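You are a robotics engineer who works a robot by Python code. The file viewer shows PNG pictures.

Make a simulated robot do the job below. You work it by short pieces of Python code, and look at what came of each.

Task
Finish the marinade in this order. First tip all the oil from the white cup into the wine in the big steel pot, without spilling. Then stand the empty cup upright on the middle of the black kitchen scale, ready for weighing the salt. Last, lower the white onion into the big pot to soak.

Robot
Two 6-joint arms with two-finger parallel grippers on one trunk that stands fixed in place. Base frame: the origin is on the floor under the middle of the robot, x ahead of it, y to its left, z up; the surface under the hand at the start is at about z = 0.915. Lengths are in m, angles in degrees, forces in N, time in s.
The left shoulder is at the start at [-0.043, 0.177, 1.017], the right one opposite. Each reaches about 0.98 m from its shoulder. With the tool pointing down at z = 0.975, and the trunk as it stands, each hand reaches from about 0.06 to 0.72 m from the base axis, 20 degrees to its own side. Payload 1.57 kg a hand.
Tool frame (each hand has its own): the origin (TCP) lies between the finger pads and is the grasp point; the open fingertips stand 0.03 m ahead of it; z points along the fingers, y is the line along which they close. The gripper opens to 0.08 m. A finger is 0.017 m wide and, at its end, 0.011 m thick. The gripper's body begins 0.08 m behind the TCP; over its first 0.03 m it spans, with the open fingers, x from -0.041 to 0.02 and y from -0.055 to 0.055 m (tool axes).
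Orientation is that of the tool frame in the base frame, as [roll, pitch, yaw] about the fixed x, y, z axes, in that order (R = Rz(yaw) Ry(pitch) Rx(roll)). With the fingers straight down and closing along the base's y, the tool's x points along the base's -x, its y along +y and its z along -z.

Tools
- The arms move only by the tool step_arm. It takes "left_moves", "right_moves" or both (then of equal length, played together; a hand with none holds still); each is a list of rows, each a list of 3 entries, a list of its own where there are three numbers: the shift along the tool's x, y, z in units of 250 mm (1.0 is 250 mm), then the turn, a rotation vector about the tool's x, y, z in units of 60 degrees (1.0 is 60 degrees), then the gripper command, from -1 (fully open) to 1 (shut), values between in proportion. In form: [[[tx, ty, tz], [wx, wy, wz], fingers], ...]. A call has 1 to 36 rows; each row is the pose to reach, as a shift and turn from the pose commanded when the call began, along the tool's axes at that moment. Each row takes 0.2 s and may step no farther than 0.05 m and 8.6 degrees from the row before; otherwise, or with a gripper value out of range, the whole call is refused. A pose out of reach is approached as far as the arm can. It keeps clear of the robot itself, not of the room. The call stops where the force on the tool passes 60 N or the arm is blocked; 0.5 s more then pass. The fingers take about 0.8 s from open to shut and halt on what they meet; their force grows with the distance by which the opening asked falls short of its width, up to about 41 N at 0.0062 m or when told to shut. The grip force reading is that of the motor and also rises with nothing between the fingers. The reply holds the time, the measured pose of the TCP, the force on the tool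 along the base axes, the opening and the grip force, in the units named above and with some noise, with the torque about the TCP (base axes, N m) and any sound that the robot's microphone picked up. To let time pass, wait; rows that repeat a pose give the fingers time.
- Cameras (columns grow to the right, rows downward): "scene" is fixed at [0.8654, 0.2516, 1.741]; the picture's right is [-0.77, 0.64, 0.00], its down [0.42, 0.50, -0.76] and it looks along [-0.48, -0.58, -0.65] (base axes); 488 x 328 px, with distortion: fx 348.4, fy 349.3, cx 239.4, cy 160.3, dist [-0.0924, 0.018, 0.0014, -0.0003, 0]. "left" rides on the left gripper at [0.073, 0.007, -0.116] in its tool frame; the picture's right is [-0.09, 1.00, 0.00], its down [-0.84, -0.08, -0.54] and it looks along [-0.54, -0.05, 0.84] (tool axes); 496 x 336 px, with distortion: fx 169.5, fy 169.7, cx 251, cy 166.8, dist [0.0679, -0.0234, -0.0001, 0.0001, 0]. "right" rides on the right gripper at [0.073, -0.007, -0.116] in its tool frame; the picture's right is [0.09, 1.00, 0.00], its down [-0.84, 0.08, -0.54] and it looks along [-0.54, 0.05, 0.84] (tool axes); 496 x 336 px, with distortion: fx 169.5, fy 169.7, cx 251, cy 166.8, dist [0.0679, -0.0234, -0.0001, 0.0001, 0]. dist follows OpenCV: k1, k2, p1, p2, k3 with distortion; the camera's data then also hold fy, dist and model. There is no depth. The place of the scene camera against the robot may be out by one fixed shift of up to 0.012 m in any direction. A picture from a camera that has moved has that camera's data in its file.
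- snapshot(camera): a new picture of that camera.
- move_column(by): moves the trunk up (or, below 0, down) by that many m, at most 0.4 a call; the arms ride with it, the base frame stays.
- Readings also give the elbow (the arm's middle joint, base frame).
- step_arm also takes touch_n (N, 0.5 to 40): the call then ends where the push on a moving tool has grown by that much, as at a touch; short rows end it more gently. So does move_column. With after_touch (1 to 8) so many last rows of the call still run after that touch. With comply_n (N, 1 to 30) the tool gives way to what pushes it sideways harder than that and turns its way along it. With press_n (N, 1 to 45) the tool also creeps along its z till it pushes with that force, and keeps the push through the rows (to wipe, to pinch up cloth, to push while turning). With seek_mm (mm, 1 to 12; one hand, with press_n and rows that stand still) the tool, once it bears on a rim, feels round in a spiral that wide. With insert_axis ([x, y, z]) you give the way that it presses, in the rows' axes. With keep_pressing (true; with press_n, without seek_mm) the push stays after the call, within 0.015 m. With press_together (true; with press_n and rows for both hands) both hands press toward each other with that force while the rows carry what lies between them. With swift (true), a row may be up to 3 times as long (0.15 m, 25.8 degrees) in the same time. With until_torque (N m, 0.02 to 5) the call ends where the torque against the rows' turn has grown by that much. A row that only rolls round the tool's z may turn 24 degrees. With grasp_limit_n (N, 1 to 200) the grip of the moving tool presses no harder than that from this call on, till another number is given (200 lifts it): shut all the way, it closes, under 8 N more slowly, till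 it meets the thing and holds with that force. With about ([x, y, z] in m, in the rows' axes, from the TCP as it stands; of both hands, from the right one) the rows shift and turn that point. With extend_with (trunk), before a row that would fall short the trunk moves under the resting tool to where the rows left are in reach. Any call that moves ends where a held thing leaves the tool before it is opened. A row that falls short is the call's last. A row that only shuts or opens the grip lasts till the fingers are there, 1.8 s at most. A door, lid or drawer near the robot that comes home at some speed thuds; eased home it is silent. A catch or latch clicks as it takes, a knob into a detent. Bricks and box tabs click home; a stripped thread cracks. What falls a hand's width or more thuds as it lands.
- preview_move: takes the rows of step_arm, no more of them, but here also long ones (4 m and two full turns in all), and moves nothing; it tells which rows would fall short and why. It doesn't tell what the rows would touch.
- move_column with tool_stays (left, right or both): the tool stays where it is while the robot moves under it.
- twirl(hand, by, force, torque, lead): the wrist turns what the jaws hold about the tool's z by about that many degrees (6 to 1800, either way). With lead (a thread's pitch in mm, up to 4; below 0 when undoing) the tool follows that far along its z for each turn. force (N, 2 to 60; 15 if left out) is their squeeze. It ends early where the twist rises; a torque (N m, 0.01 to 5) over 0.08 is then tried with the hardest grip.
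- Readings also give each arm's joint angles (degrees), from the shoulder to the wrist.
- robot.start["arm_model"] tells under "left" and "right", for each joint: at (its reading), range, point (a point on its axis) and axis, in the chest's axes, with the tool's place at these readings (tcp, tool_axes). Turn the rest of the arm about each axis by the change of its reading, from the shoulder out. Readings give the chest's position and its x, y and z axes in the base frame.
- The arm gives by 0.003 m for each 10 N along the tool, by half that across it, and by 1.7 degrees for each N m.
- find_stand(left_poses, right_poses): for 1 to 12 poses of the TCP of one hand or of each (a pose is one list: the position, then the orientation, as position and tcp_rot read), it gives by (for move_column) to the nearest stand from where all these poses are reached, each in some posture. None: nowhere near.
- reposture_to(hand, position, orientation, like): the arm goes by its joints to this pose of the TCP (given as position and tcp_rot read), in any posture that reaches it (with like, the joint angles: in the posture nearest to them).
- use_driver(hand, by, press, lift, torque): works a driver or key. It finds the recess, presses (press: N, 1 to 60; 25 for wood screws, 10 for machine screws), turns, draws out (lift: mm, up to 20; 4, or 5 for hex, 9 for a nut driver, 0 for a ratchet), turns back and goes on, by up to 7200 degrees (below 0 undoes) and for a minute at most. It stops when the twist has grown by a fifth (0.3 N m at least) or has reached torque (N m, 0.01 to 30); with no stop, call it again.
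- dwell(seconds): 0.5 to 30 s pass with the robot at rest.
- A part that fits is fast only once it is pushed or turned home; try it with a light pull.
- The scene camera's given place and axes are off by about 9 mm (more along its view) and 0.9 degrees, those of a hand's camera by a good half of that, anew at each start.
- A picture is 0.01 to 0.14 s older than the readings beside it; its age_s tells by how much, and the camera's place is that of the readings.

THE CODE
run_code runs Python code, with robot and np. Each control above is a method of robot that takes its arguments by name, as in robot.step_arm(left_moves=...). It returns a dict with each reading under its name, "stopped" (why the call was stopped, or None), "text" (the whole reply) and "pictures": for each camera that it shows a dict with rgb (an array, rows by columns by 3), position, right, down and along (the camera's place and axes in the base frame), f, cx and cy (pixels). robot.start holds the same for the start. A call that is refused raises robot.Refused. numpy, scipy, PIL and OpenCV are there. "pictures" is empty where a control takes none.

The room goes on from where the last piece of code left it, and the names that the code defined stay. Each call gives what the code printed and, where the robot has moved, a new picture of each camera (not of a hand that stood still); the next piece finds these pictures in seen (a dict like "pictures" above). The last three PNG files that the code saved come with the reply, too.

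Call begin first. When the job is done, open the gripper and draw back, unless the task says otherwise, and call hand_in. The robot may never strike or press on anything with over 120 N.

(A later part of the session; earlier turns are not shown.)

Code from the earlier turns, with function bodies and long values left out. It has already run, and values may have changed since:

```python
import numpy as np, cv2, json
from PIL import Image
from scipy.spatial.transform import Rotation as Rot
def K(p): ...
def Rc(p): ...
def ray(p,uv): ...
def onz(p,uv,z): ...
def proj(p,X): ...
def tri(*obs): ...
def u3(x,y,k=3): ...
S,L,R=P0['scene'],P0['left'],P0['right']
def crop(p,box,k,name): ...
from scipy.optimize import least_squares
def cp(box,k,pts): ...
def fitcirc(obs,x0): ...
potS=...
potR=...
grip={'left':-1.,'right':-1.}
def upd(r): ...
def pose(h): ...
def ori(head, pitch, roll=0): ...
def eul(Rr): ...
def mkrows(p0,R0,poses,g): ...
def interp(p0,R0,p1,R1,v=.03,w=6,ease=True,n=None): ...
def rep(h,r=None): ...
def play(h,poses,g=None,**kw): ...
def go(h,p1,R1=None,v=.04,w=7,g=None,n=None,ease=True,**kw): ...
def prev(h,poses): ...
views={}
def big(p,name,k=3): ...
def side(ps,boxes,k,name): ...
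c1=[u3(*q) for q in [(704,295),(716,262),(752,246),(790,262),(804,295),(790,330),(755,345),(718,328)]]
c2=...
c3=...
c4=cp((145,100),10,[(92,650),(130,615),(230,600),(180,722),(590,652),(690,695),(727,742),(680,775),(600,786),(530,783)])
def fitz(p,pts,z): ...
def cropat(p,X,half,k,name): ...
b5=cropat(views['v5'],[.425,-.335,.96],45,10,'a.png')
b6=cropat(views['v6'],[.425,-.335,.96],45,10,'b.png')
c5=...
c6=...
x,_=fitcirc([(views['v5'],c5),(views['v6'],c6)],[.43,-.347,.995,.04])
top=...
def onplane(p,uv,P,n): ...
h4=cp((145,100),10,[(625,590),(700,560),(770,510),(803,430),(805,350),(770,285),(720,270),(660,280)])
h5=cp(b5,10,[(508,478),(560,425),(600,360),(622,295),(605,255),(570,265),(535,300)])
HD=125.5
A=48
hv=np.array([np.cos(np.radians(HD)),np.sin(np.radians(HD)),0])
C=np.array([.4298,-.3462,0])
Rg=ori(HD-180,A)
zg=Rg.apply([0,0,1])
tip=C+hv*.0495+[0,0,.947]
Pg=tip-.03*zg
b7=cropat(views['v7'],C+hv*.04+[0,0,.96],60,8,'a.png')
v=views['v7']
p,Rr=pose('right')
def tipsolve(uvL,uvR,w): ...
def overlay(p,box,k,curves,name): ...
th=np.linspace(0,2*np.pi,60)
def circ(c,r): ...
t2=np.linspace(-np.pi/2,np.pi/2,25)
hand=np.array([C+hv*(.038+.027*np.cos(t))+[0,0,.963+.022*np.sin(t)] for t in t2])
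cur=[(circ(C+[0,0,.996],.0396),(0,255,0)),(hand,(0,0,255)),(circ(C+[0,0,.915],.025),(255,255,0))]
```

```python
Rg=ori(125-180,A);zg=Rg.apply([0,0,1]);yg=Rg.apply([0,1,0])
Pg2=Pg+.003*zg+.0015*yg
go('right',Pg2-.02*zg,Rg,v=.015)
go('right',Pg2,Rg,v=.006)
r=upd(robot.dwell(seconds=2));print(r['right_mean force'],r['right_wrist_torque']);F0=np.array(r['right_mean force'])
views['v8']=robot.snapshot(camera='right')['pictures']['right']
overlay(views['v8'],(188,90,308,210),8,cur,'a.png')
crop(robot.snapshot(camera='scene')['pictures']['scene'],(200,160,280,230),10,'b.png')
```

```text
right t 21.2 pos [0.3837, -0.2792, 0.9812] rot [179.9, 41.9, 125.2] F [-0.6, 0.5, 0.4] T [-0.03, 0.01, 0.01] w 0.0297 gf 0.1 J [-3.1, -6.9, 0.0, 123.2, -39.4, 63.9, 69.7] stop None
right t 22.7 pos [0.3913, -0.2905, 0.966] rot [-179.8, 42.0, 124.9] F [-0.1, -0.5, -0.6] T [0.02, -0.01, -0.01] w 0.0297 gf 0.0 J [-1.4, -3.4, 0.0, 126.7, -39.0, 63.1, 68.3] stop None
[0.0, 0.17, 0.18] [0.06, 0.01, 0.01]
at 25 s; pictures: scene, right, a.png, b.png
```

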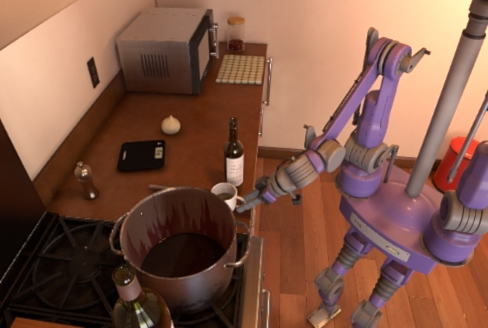

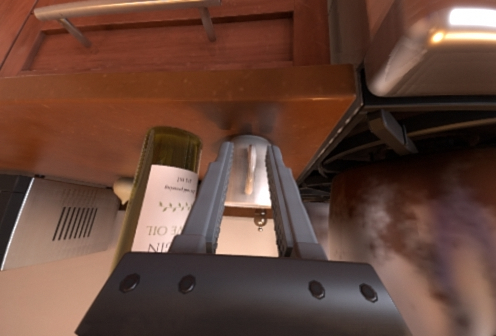

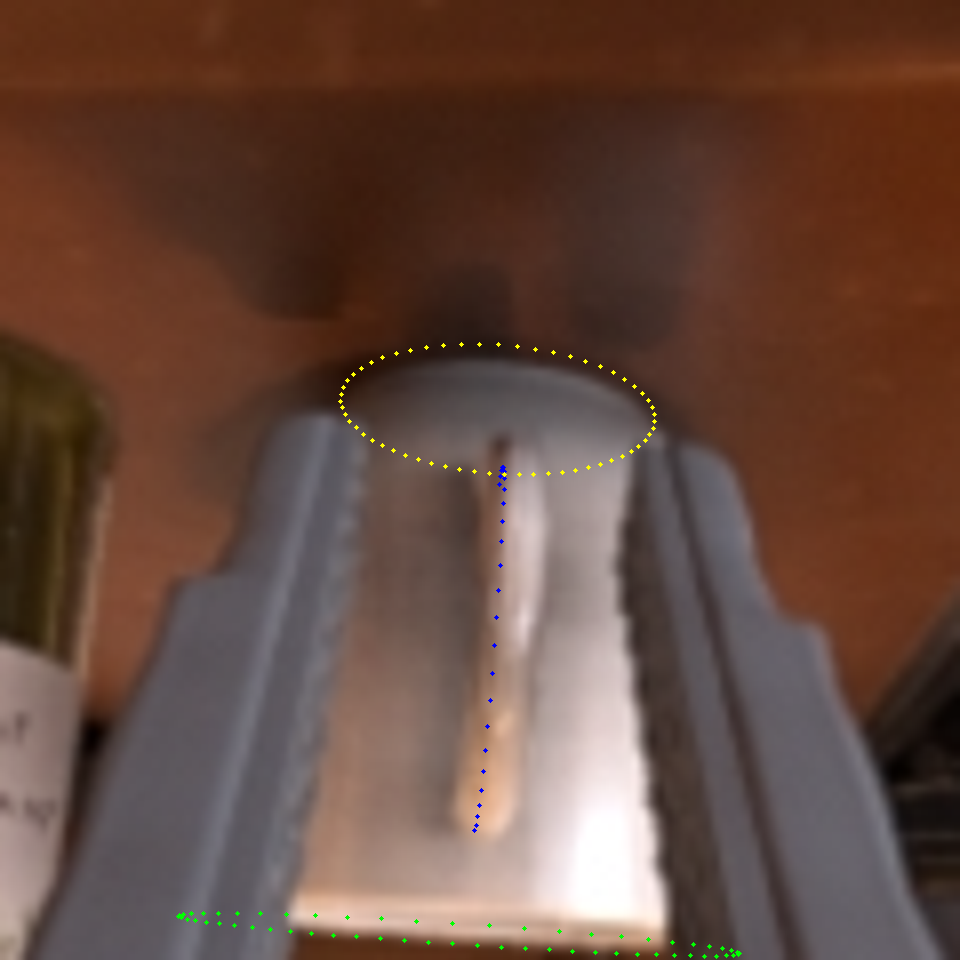

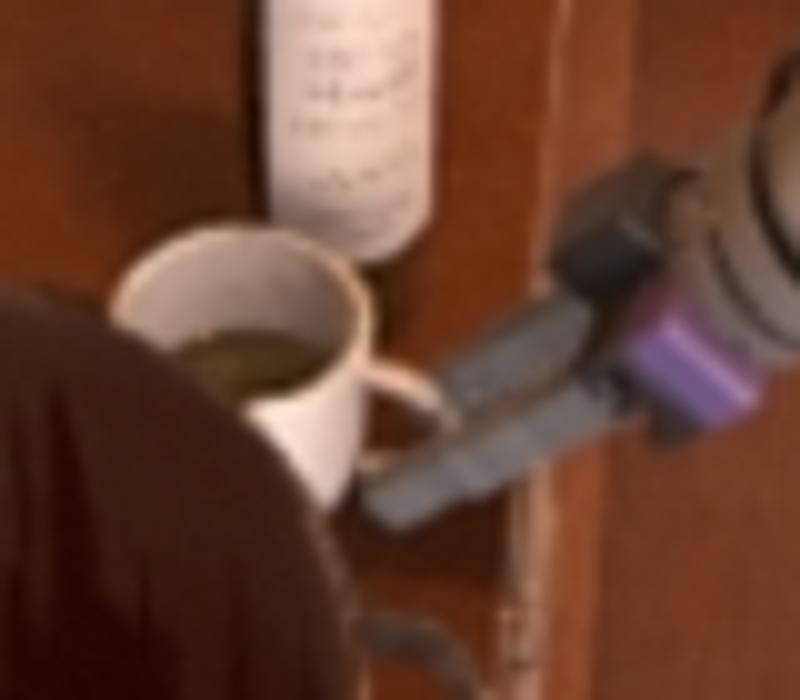

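```python
Pg3=Pg2+.0012*yg+.001*zg
p0,R0=pose('right')
play('right',[(Pg3,Rg)]*8,g=[.25,.35,.45,.55,.65,.75,.85,1.])
grip['right']=1.
r=upd(robot.dwell(seconds=1.5));print(r['text'])
views['v9']=robot.snapshot(camera='right')['pictures']['right']
overlay(views['v9'],(188,90,308,210),8,cur,'a.png')
crop(robot.snapshot(camera='scene')['pictures']['scene'],(200,160,280,230),10,'b.png')
```

```text
right t 26.9 pos [0.394, -0.29, 0.9659] rot [-179.7, 41.9, 125.2] F [-0.1, -0.1, 0.3] T [-0.05, 0.11, -0.05] w 0.0069 gf 40.9 J [-1.3, -2.9, 0.0, 126.6, -39.0, 63.1, 68.1] stop None
time_s: 28.4
left_position: [0.219, 0.3019, 1.3685]
left_tcp_rot: [-179.9, 0.1, -159.7]
left_ft_force: [-0.9, 0.2, -0.1]
left_mean force: [-0.06, -0.01, 0.04]
left_wrist_torque: [0.04, 0.0, -0.02]
left_gripper_width: 0.0799
left_gripper_force: 0.0
left_joint angles: [33.1, -8.8, 0.0, 35.0, 3.8, 84.3, -13.0]
left_elbow: [-0.0457, 0.1485, 1.3624]
right_position: [0.394, -0.29, 0.9659]
right_tcp_rot: [-179.7, 41.9, 125.2]
right_ft_force: [0.3, -0.3, -0.4]
right_mean force: [-0.41, 0.11, 0.17]
right_wrist_torque: [-0.06, 0.04, -0.04]
right_gripper_width: 0.0069
right_gripper_force: 41.0
right_joint angles: [-1.3, -2.9, 0.0, 126.6, -39.0, 63.1, 68.1]
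right_elbow: [-0.0182, -0.1793, 1.359]
trunk travel left (down, up): [-0.297, 0.031]
chest position: [-0.0715, 0.0003, 1.0195]
chest axes: [[0.993, 0.0, -0.1181], [0.0, 1.0, 0.0], [0.1181, 0.0, 0.993]]
at 28 s; pictures: scene, right, a.png, b.png
```

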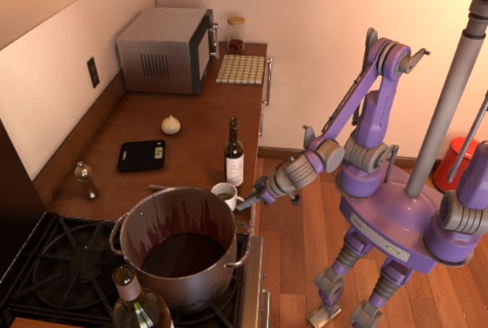

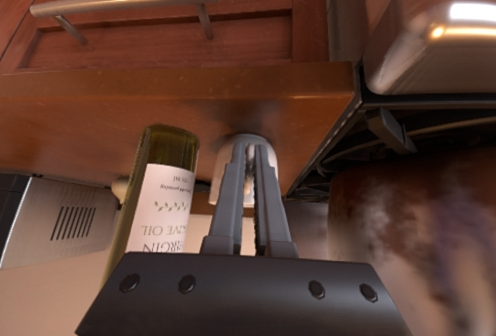

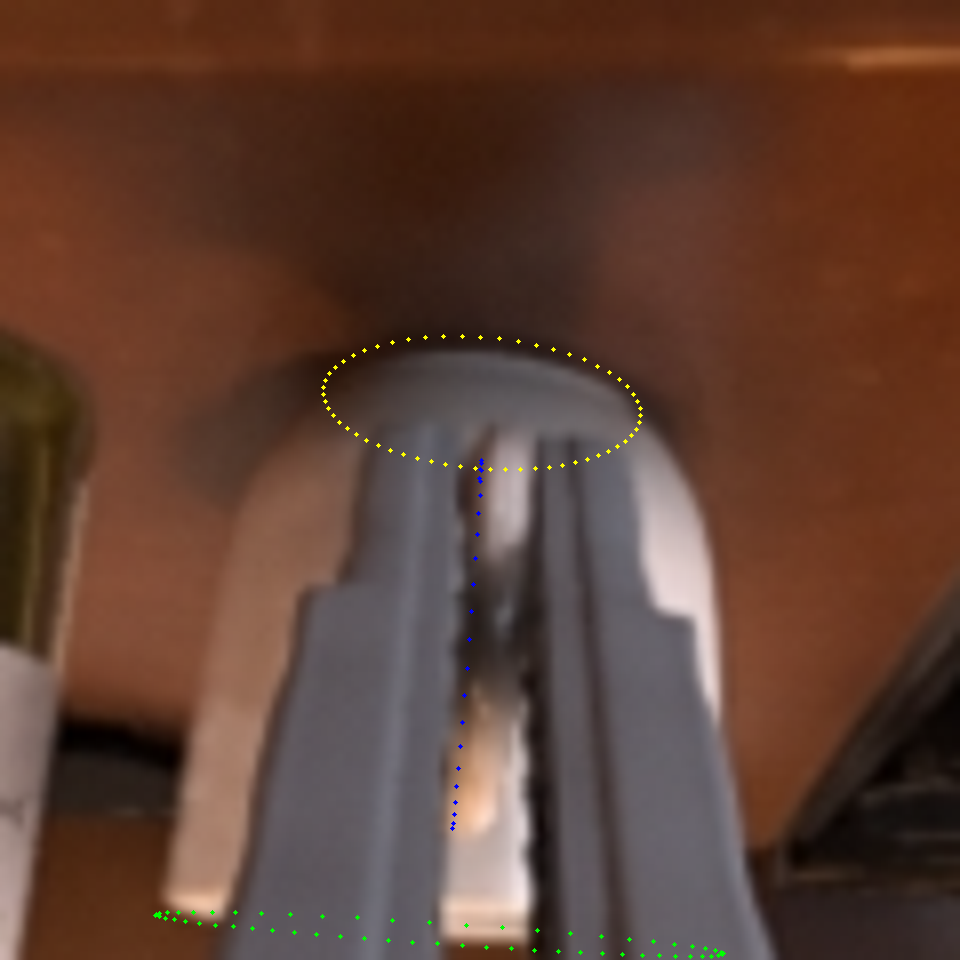

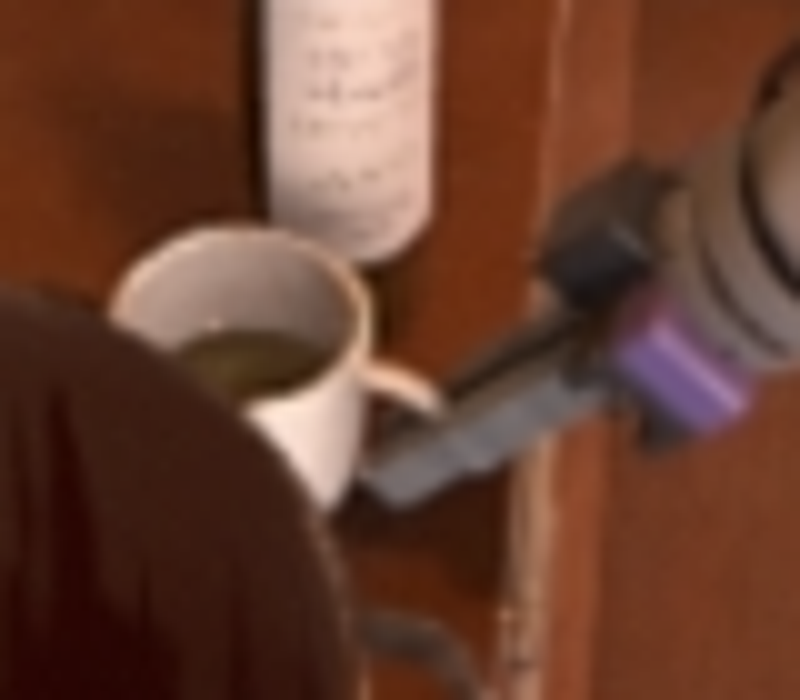

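```python
pG,RG=pose('right')
Ccup=C+.0012*yg
rimT=RG.inv().apply(Ccup+[0,0,.996]-pG);botT=RG.inv().apply(Ccup+[0,0,.915]-pG);upT=RG.inv().apply([0,0,1.])
print(rimT,botT,upT)
go('right',pG+[.002,.002,.02],RG,v=.005)
r=upd(robot.dwell(seconds=3));print(r['right_mean force'],r['right_wrist_torque']);rep('right')
views['v10']=robot.snapshot(camera='right')['pictures']['right']
side([views['v9'],views['v10']],[(200,120,300,220)]*2,7,'a.png')
crop(robot.snapshot(camera='scene')['pictures']['scene'],(200,160,280,230),10,'b.png')
```

```text
[-0.0696 -0.0018  0.0221] [-0.0156 -0.0015  0.0823] [-0.6678 -0.0039 -0.7443]
right t 30.1 pos [0.3954, -0.2879, 0.9879] rot [-180.0, 41.8, 124.9] F [0.4, -0.6, -2.7] T [0.16, 0.08, 0.0] w 0.0069 gf 40.7 J [-1.5, -5.9, 0.0, 121.7, -38.9, 63.1, 68.4] stop None
[0.09, -0.02, -2.61] [0.14, 0.08, 0.0]
right t 33.1 pos [0.3954, -0.2879, 0.9878] rot [-180.0, 41.9, 125.0] F [0.0, 0.2, -2.6] T [0.14, 0.08, 0.0] w 0.0069 gf 41.2 J [-1.5, -5.8, 0.0, 121.7, -38.9, 63.1, 68.4] stop None
at 33 s; pictures: scene, right, a.png, b.png
```

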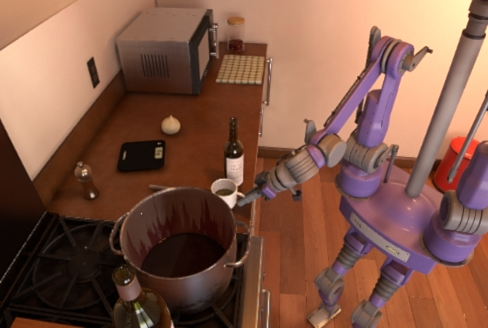

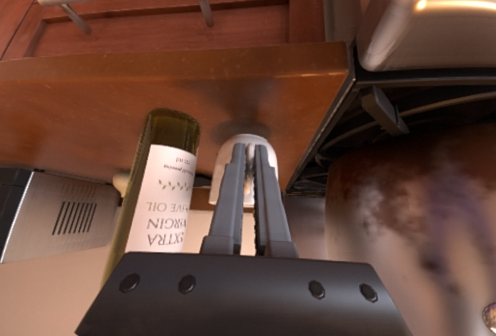

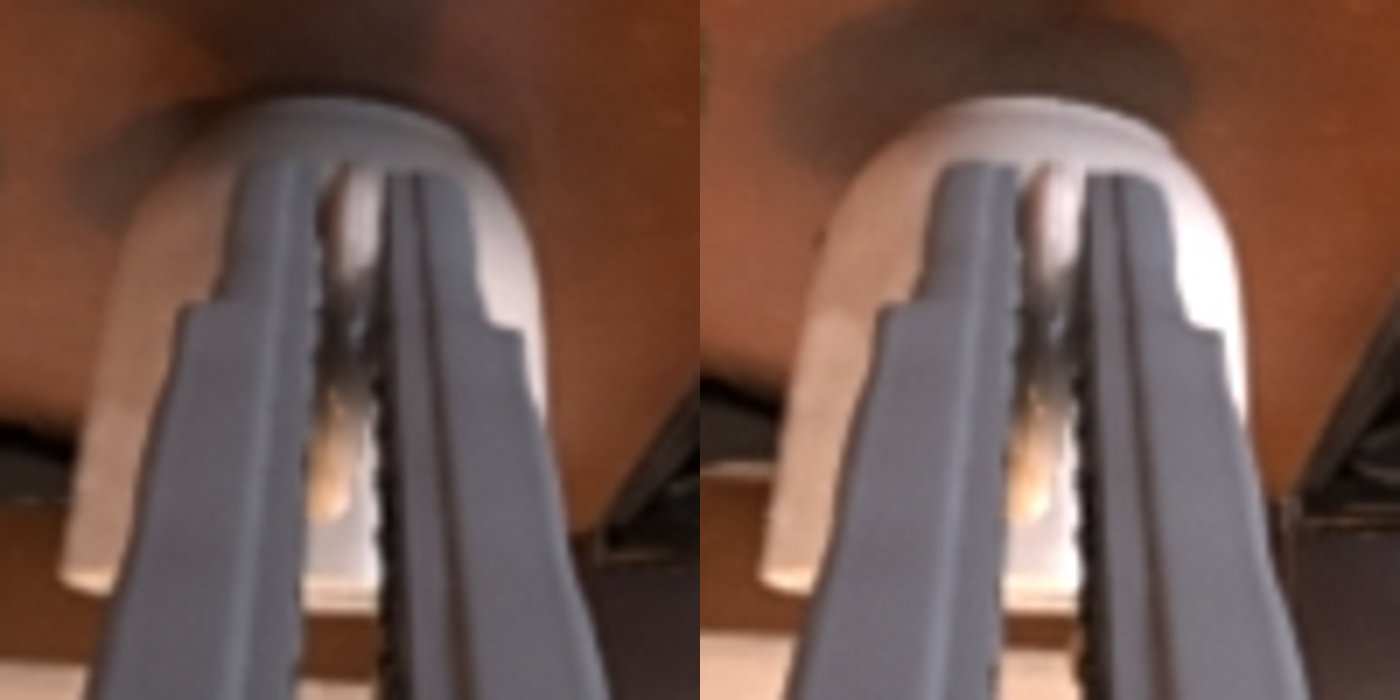

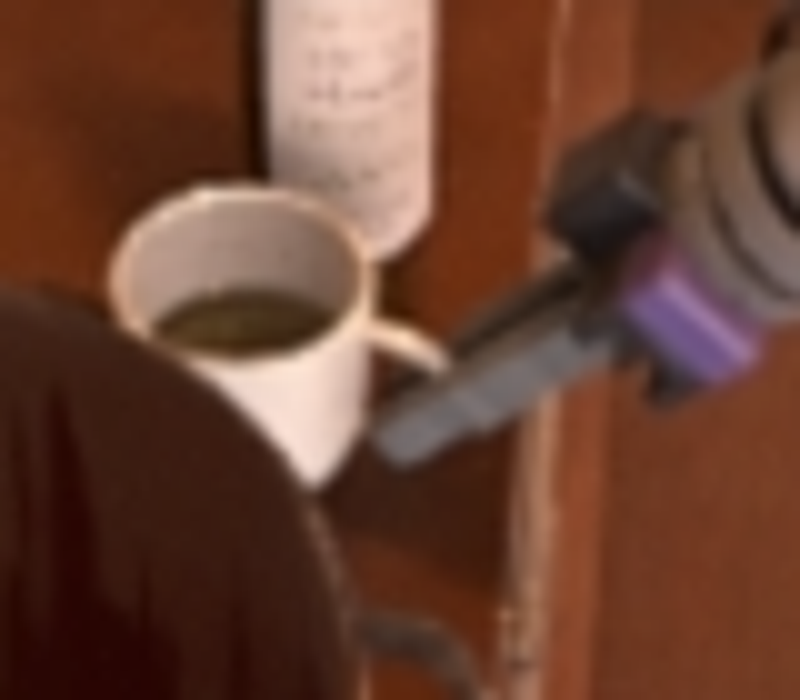

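```python
pot1=[u3(*q) for q in [(893,420),(940,355),(1020,290),(1110,245),(1200,228),(1290,235),(1345,275),(1360,325),(1330,400),(1260,465),(1170,520),(1080,546),(1010,551)]]
pot2=[u3(*q) for q in [(1070,625),(1180,587),(1300,556),(1460,526),(1220,793),(1340,778),(1460,745)]]
pot3=[u3(*q) for q in [(720,740),(760,715),(850,705),(940,710),(790,762)]]
x,e=fitcirc([(views['v1'],pot1),(views['v2'],pot2),(R,potR)],[.65,-.2,1.12,.13]);print(x,e)
POT=x
print(fitz(S,potS,x[2]))
wine1=[u3(*q) for q in [(920,407),(970,414),(1030,403),(1090,372),(1140,320),(1165,260)]]
wineS=cp((100,100),5,[(210,830),(250,755),(320,695),(430,665),(530,678),(620,740)])
for z in (.96,.97,.98,.99,1.0): print(z,fitz(views['v1'],wine1,z),fitz(S,wineS,z))
overlay(views['v1'],(270,20,480,200),5,[(circ(POT[:3],POT[3]),(0,255,0))],'a.png')
def Rup(head): return Rot.from_euler('z',head+55,degrees=True)*RG
def pourpose(lip,head,dh,t):
    d=np.array([np.cos(np.radians(dh)),np.sin(np.radians(dh)),0]);e=np.cross([0,0,1.],d)
    Ru=Rup(head);lipT=rimT+Ru.inv().apply(d)*.0396
    Rr=Rot.from_rotvec(e*np.radians(t))*Ru
    return np.array(lip)-Rr.apply(lipT),Rr
def cuppts():
    a=np.cross(upT,[0,1,0]);a/=np.linalg.norm(a);b=np.cross(upT,a)
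    return np.array([botT+upT*h+r*(a*np.cos(t)+b*np.sin(t)) for h,r in ((0,.025),(.02,.037),(.05,.04),(.081,.04)) for t in th[::3]])
body=np.array([[x,y,z] for x in (-.041,0,.03) for y in (-.06,0,.06) for z in (-.08,-.11,-.15,-.2,-.25)]+[[x,y,z] for x in(.05,.1) for y in (-.03,.02) for z in (-.1,-.14)])
def rimclear(X):
    r=np.hypot(X[:,0]-POT[0],X[:,1]-POT[1]);return np.hypot(r-POT[3],np.maximum(0,X[:,2]-POT[2])).min()
def lipat(t): return np.array([POT[0]-.005,POT[1]+np.interp(t,[0,45,90,125],[-.015,-.015,-.01,-.005]),np.interp(t,[0,20,45,70,90,125],[1.235,1.21,1.165,1.135,1.125,1.125])])
for head,dh in ((45,90),(-45,-90)):
    ps=[]
    for t in (0,20,45,60,75,90,105,125):
        lp=lipat(t)
        if dh<0: lp[1]=2*POT[1]-lp[1]
        p,Rr=pourpose(lp,head,dh,t);ps.append((p,Rr))
        print(t,p,'wrist',p+Rr.apply([0,0,-.22]),'clear',round(rimclear(p+Rr.apply(cuppts())),3),round(rimclear(p+Rr.apply(body)),3))
    prev('right',[([.41,-.27,1.22],RG)]+ps)
```

```text
[ 0.6581 -0.2198  1.1187  0.1315] 0.009140694827878548
(array([ 0.6573, -0.2132,  0.1276]), np.float64(0.002))
0.96 (array([ 0.6472, -0.219 ,  0.1136]), np.float64(0.0018)) (array([ 0.661 , -0.208 ,  0.1142]), np.float64(0.0014))
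0.97 (array([ 0.6402, -0.2176,  0.1109]), np.float64(0.0018)) (array([ 0.6636, -0.2021,  0.1128]), np.float64(0.0014))
0.98 (array([ 0.6331, -0.2161,  0.1083]), np.float64(0.0017)) (array([ 0.6663, -0.1962,  0.1113]), np.float64(0.0014))
0.99 (array([ 0.6261, -0.2146,  0.1057]), np.float64(0.0017)) (array([ 0.6689, -0.1903,  0.1098]), np.float64(0.0013))
1.0 (array([ 0.6191, -0.2131,  0.1031]), np.float64(0.0016)) (array([ 0.6715, -0.1845,  0.1084]), np.float64(0.0013))
0 [ 0.6049 -0.3202  1.2049] wrist [ 0.5005 -0.4237  1.3686] clear 0.063 0.137
20 [ 0.6049 -0.3254  1.2109] wrist [ 0.5005 -0.3666  1.4002] clear 0.046 0.142
45 [ 0.6049 -0.3165  1.2041] wrist [ 0.5005 -0.2738  1.3931] clear 0.031 0.124
60 [ 0.6049 -0.3019  1.206 ] wrist [ 0.5005 -0.2118  1.3774] clear 0.032 0.109
75 [ 0.6049 -0.2826  1.2073] wrist [ 0.5005 -0.1512  1.3496] clear 0.036 0.087
90 [ 0.6049 -0.2599  1.2105] wrist [ 0.5005 -0.0961  1.3139] clear 0.045 0.066
105 [ 0.6049 -0.2346  1.2153] wrist [ 0.5005 -0.0496  1.2729] clear 0.064 0.049
125 [ 0.6049 -0.2004  1.2123] wrist [ 0.5005 -0.0069  1.2031] clear 0.089 0.022
every row is in reach
0 [ 0.6073 -0.1169  1.2049] wrist [ 0.5038 -0.0125  1.3686] clear 0.063 0.137
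20 [ 0.6073 -0.1119  1.2118] wrist [ 0.5038 -0.0698  1.4013] clear 0.047 0.143
45 [ 0.6073 -0.1213  1.2059] wrist [ 0.5038 -0.1633  1.3954] clear 0.031 0.127
60 [ 0.6073 -0.1364  1.2081] wrist [ 0.5038 -0.226   1.3803] clear 0.032 0.113
75 [ 0.6073 -0.1563  1.2096] wrist [ 0.5038 -0.2874  1.3528] clear 0.036 0.09
90 [ 0.6073 -0.1797  1.2129] wrist [ 0.5038 -0.3434  1.3172] clear 0.045 0.069
105 [ 0.6073 -0.2056  1.2177] wrist [ 0.5038 -0.3907  1.2761] clear 0.064 0.052
125 [ 0.6073 -0.2405  1.2143] wrist [ 0.5038 -0.4345  1.2058] clear 0.089 0.024
every row is in reach
at 33 s; pictures: scene, a.png
```

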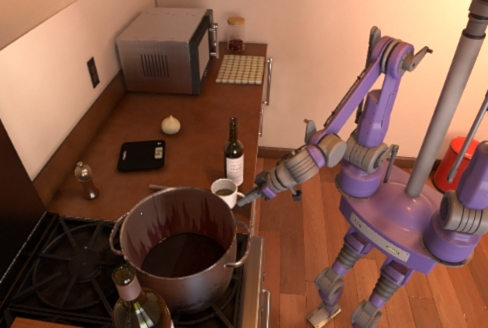

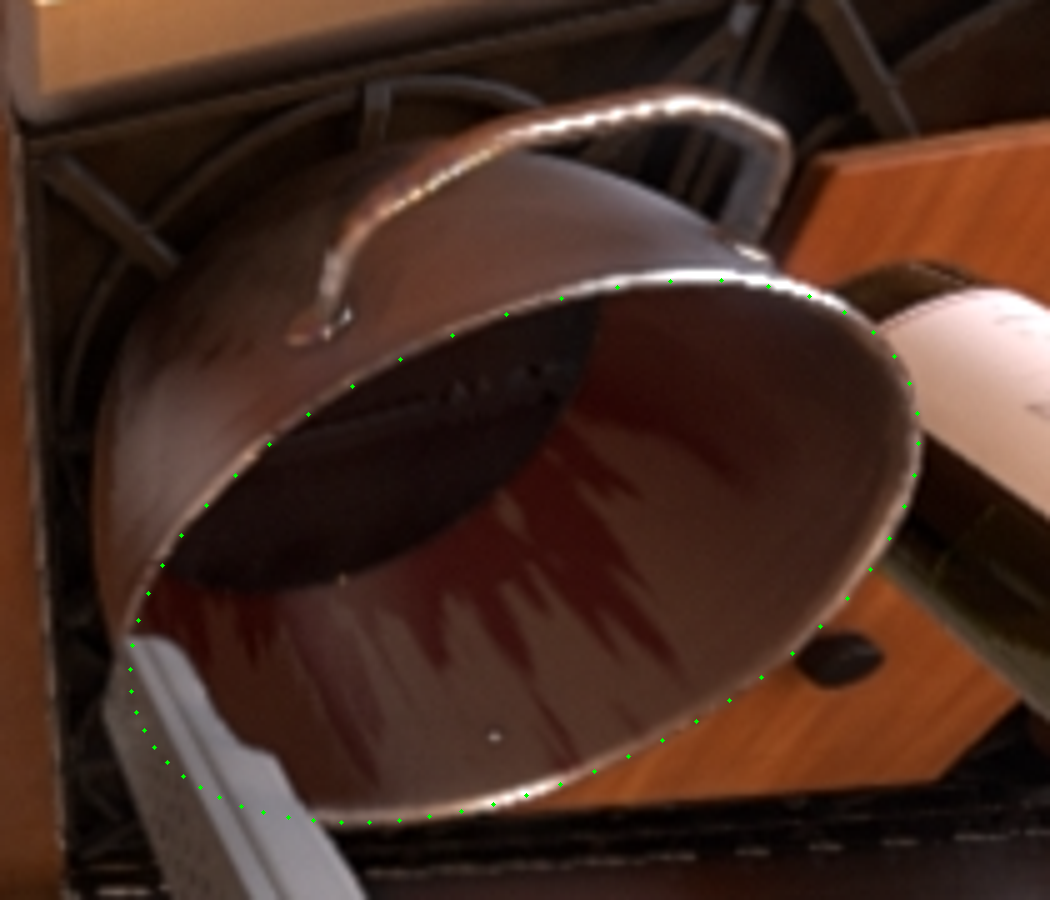

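```python
def lipat(t): return np.array([POT[0]-.005,POT[1]+np.interp(t,[0,45,90,125],[-.01,-.01,-.008,-.005]),np.interp(t,[0,20,45,70,90,105,125],[1.24,1.21,1.163,1.135,1.125,1.125,1.14])])
go('right',[.408,-.272,1.03],RG,v=.012)
go('right',[.415,-.265,1.23],RG,v=.025)
p1,R1=pourpose(lipat(0),45,90,0)
prev('right',interp(*pose('right'),p1+[0,0,.01],R1,n=20))
```

```text
right t 34.9 pos [0.4076, -0.2713, 1.0282] rot [-180.0, 41.9, 125.0] F [0.4, 0.9, -2.2] T [0.14, 0.1, 0.0] w 0.0069 gf 41.4 J [-4.2, -8.1, 0.0, 112.7, -39.9, 64.8, 70.7] stop None
right t 37.8 pos [0.4146, -0.2661, 1.2304] rot [-179.5, 42.1, 125.3] F [-0.4, 0.3, -2.9] T [0.14, 0.1, -0.03] w 0.0069 gf 40.4 J [-5.8, -12.9, 0.0, 74.8, -40.8, 65.9, 71.9] stop None
every row is in reach
at 38 s; pictures: scene, right
```

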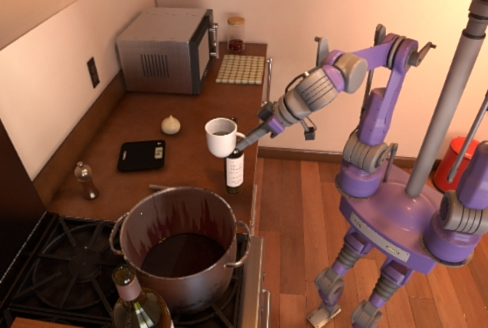

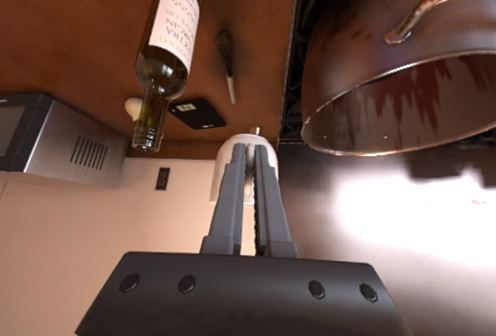

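```python
go('right',[.55,-.25,1.23],Rup(-10),v=.02,w=4)
go('right',p1+[0,0,.005],R1,v=.02,w=4)
r=upd(robot.dwell(seconds=2));print(r['right_mean force'],r['right_wrist_torque'])
big(robot.snapshot(camera='scene')['pictures']['scene'],'a.png')
views['v11']=robot.snapshot(camera='right')['pictures']['right']
overlay(views['v11'],(0,0,496,336),3,[(circ(POT[:3],POT[3]),(0,255,0))],'b.png')
```

```text
right t 42.0 pos [0.5498, -0.2485, 1.2294] rot [-179.7, 41.9, 170.1] F [0.4, 1.0, -2.1] T [0.02, 0.18, -0.02] w 0.0069 gf 40.7 J [6.6, -0.3, 0.0, 74.5, -2.8, 41.6, 5.0] stop None
right t 46.4 pos [0.6065, -0.3142, 1.215] rot [179.9, 41.9, -135.1] F [-0.1, 0.6, -2.9] T [-0.15, 0.12, 0.01] w 0.0069 gf 41.3 J [25.9, 28.2, 0.0, 67.5, 44.3, 72.9, -79.8] stop None
[-0.02, 0.04, -2.71] [-0.12, 0.11, 0.0]
at 48 s; pictures: scene, right, a.png, b.png
```

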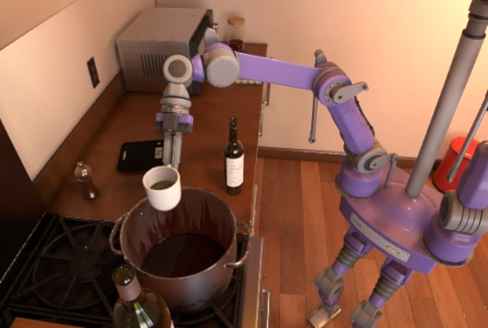

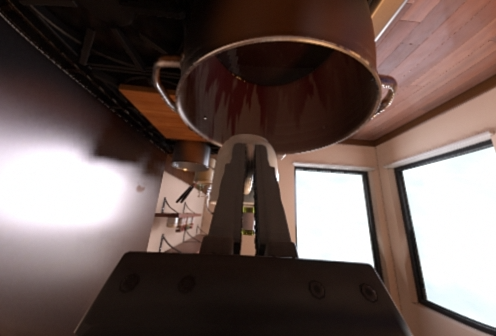

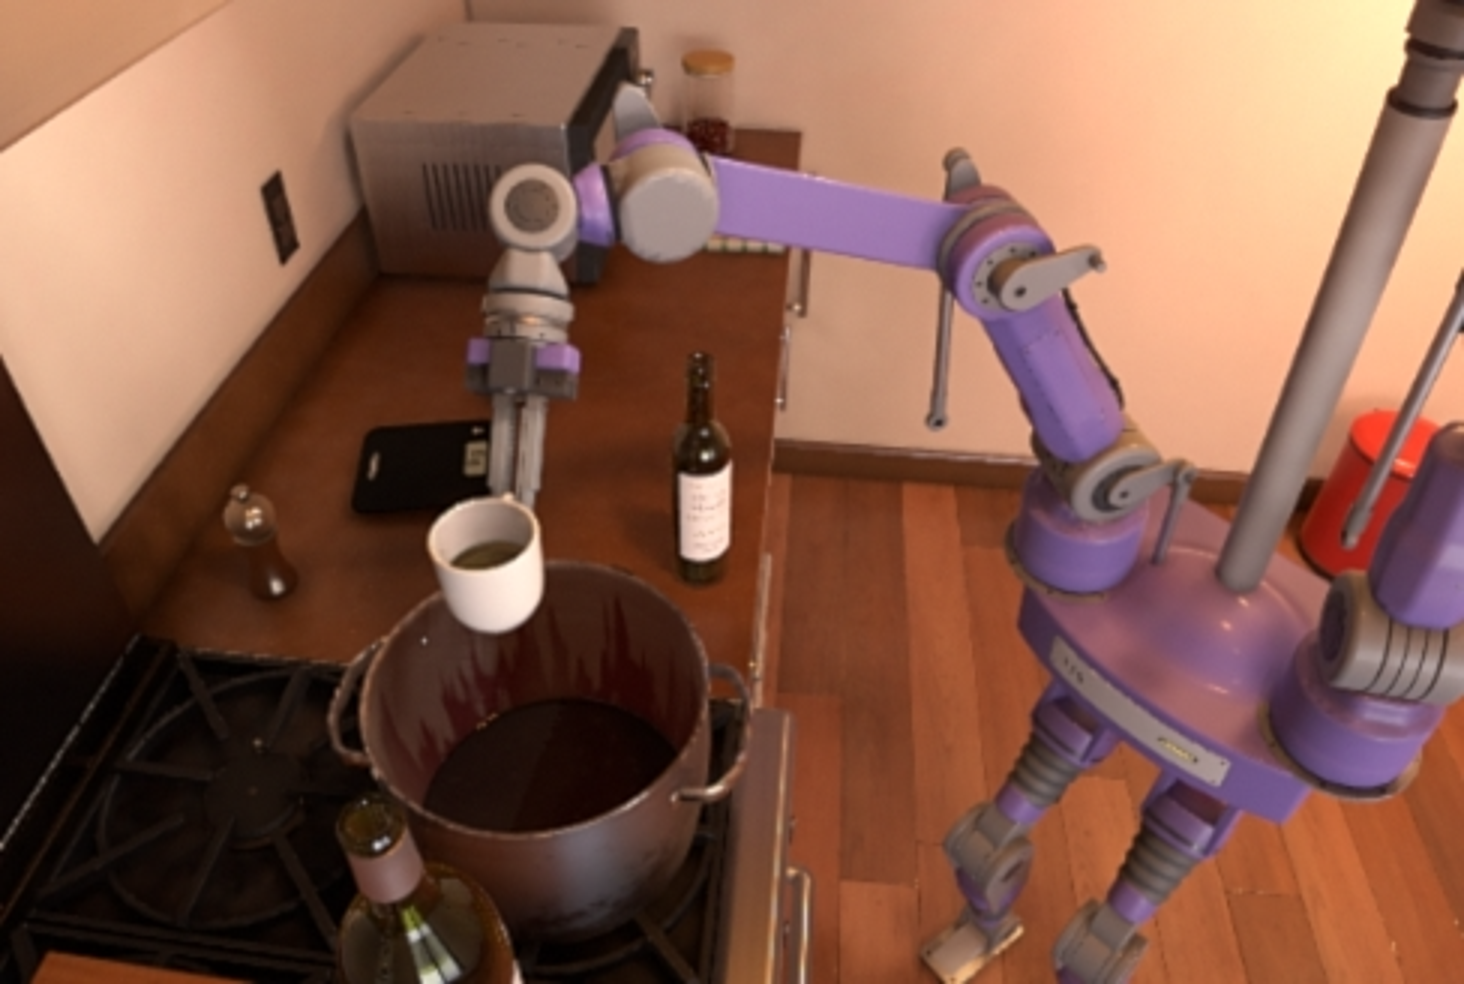

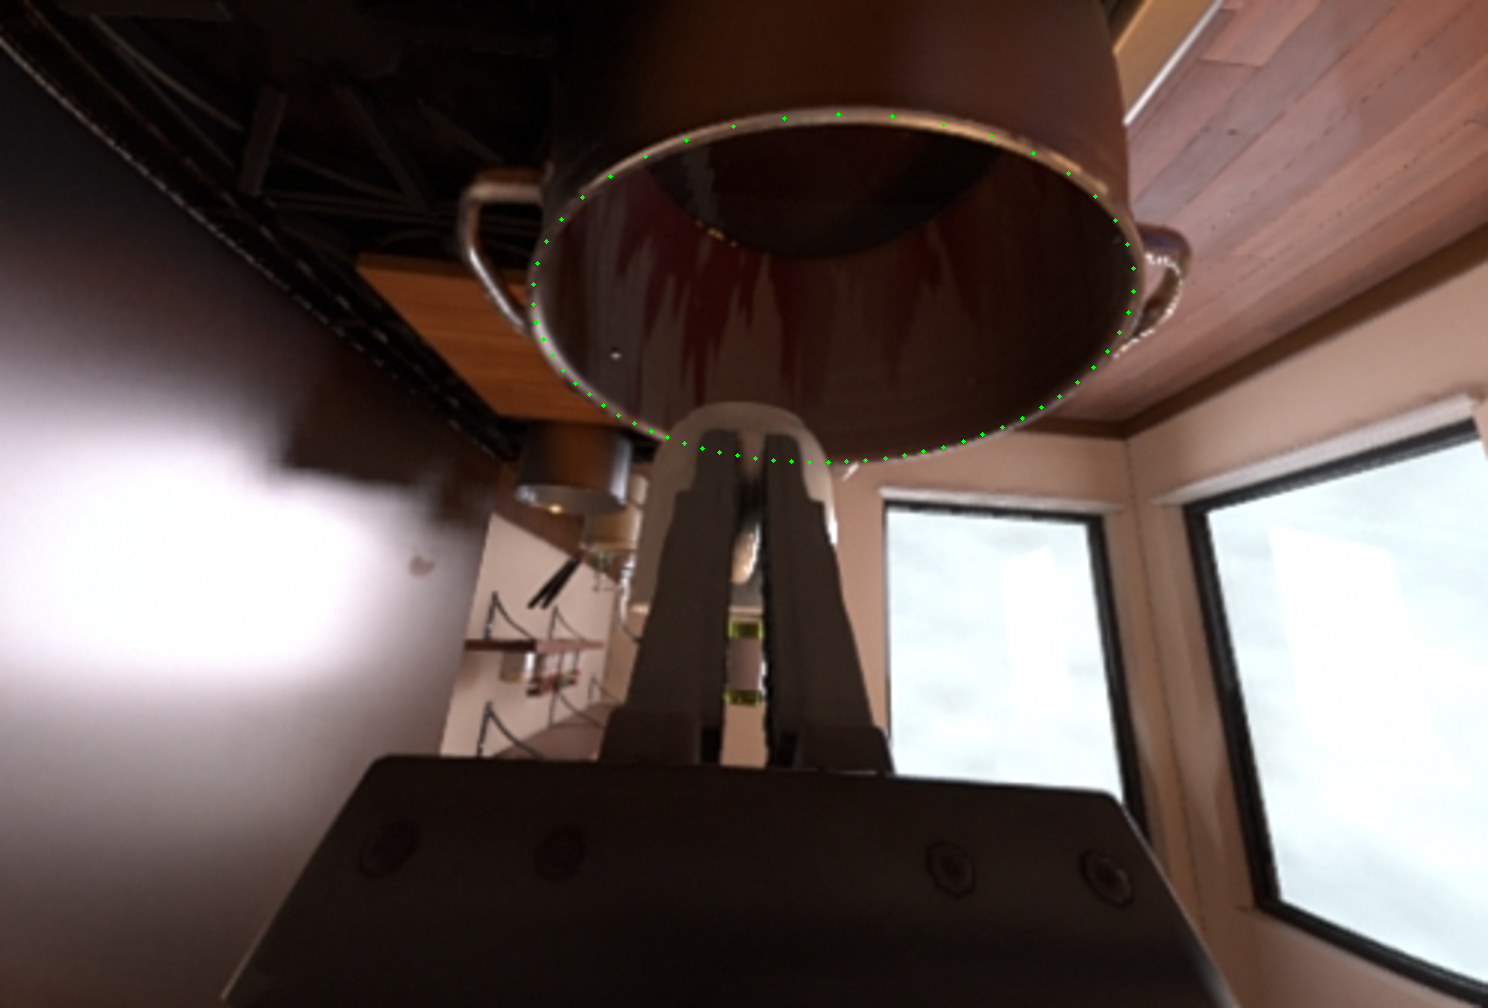

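```python
def pour(ts): return play('right',[pourpose(lipat(t),45,90,t) for t in ts])
def ease(a,b,n): return a+(b-a)*(.5-.5*np.cos(np.pi*np.arange(1,n+1)/n))
pour(ease(0,40,18))
views['v12']=robot.snapshot(camera='right')['pictures']['right']
side([views['v10'],views['v12']],[(200,120,300,220)]*2,6,'a.png')
crop(robot.snapshot(camera='scene')['pictures']['scene'],(100,130,270,310),6,'b.png')
```

```text
right t 52.2 pos [0.6051, -0.3162, 1.2041] rot [-152.4, 10.0, -121.9] F [-0.2, 0.5, -1.7] T [-0.09, 0.13, 0.0] w 0.0069 gf 41.4 J [13.0, 19.3, 0.0, 68.2, 1.2, 54.2, -68.7] stop None
at 53 s; pictures: scene, right, a.png, b.png
```

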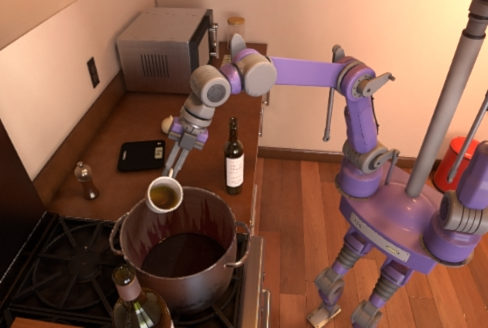

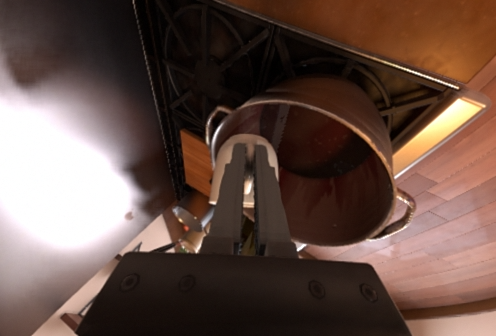

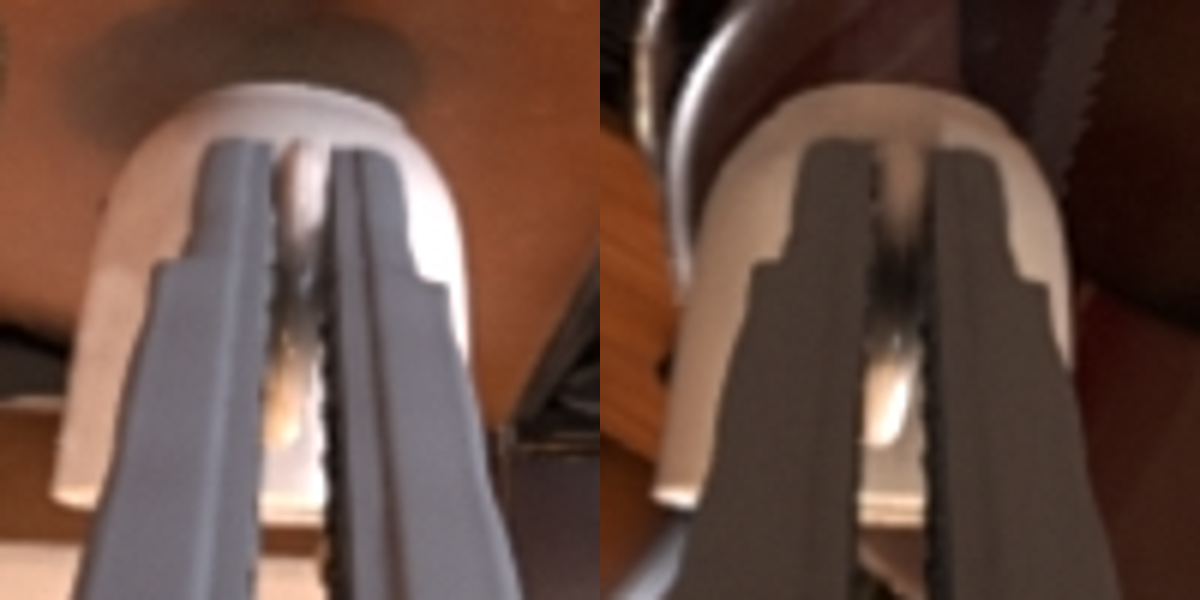

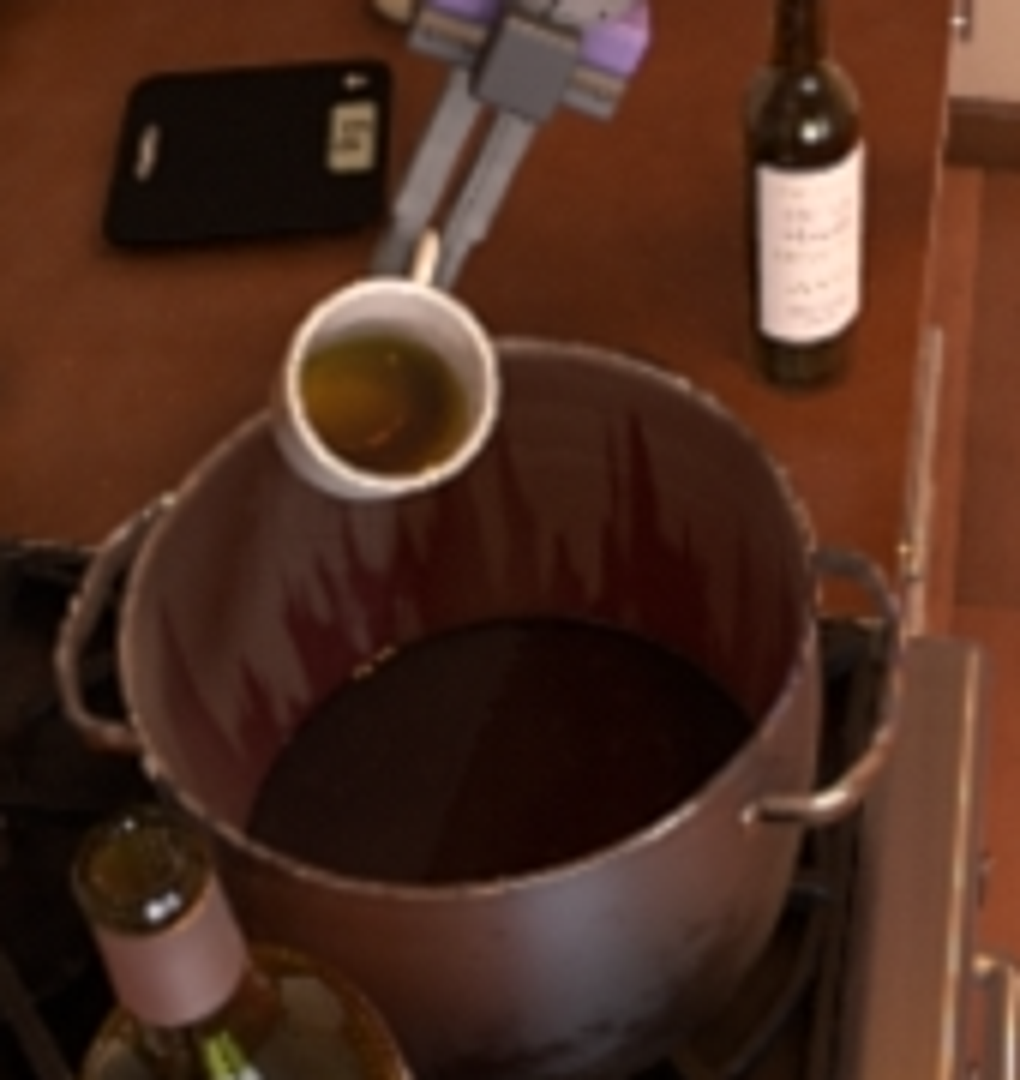

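```python
pour(np.linspace(40,62,15)[1:])
a=robot.snapshot(camera='scene')['pictures']['scene']
pour(np.linspace(62,80,13)[1:])
b=robot.snapshot(camera='scene')['pictures']['scene']
side([a,b],[(100,150,270,310)]*2,4,'a.png')
```

```text
right t 55.9 pos [0.604, -0.2953, 1.2048] rot [-140.5, -9.0, -122.2] F [0.3, 0.6, -1.8] T [-0.03, 0.09, 0.05] w 0.0069 gf 41.5 J [2.5, 15.6, 0.0, 74.1, -30.8, 54.5, -51.8] stop None
right t 58.9 pos [0.6047, -0.2725, 1.208] rot [-130.5, -23.5, -125.0] F [-0.3, 0.2, -1.8] T [0.02, 0.08, -0.01] w 0.0071 gf 41.4 J [-5.3, 15.6, 0.0, 80.1, -52.5, 61.4, -43.5] stop None
at 59 s; pictures: scene, right, a.png
```

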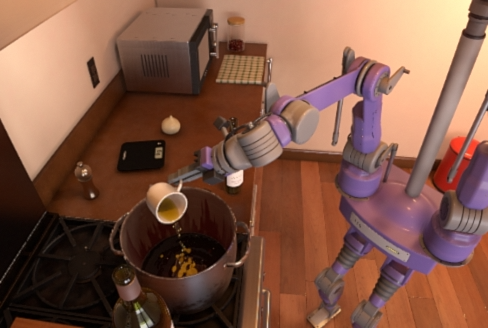

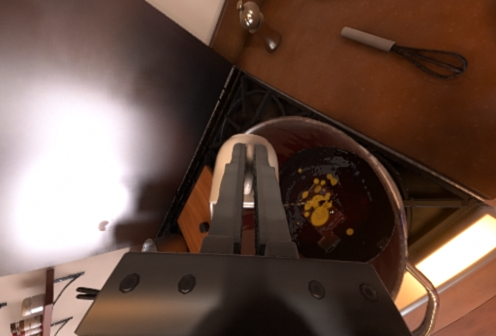

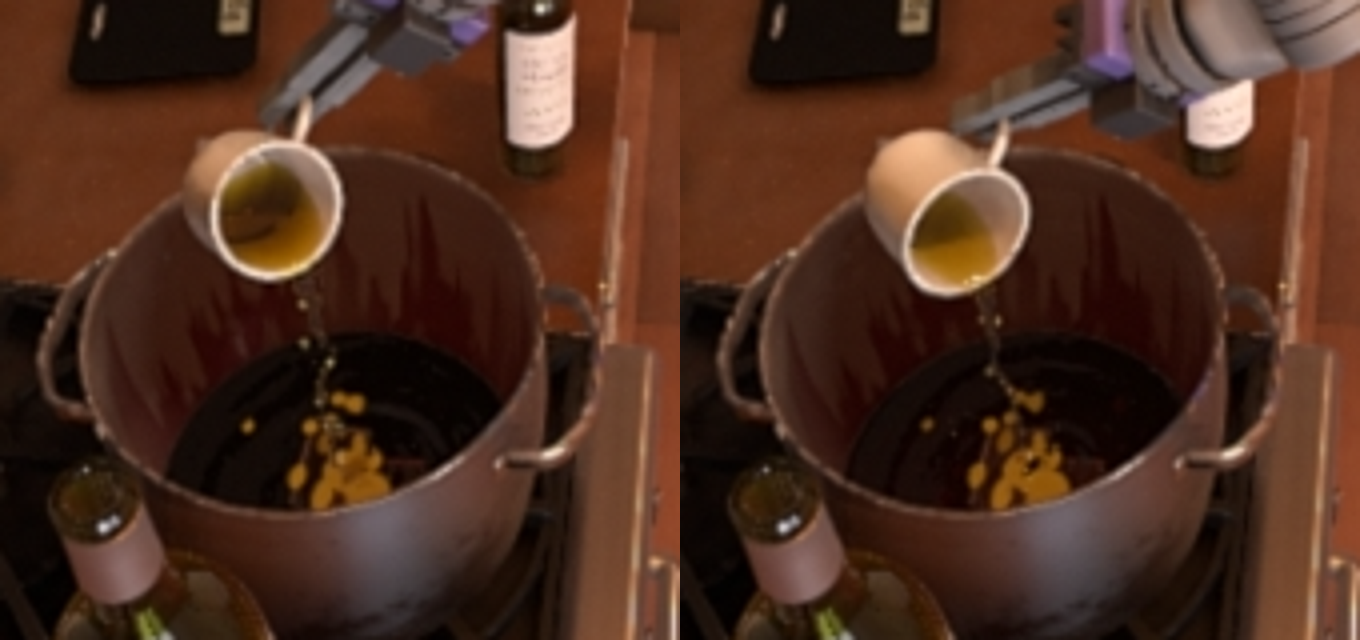

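```python
pour(np.linspace(80,100,13)[1:])
a=robot.snapshot(camera='scene')['pictures']['scene']
pour(ease(100,122,12))
r=upd(robot.dwell(seconds=6));print(r['right_mean force'],r['right_wrist_torque'])
b=robot.snapshot(camera='scene')['pictures']['scene']
side([a,b],[(100,150,270,310)]*2,4,'a.png')
```

```text
right t 64.3 pos [0.6062, -0.2426, 1.2153] rot [-115.3, -39.8, -132.8] F [0.5, 0.1, -1.8] T [0.06, 0.07, 0.05] w 0.0071 gf 40.6 J [-12.6, 17.3, 0.0, 89.1, -73.4, 71.0, -42.0] stop None
right t 67.2 pos [0.6053, -0.2039, 1.2258] rot [-90.8, -53.3, -151.2] F [-0.6, -0.4, -1.6] T [0.04, 0.08, -0.01] w 0.0071 gf 40.6 J [-18.0, 21.7, 0.0, 98.2, -92.8, 79.8, -46.8] stop None
[0.06, 0.02, -1.68] [0.03, 0.08, 0.03]
at 73 s; pictures: scene, right, a.png
```

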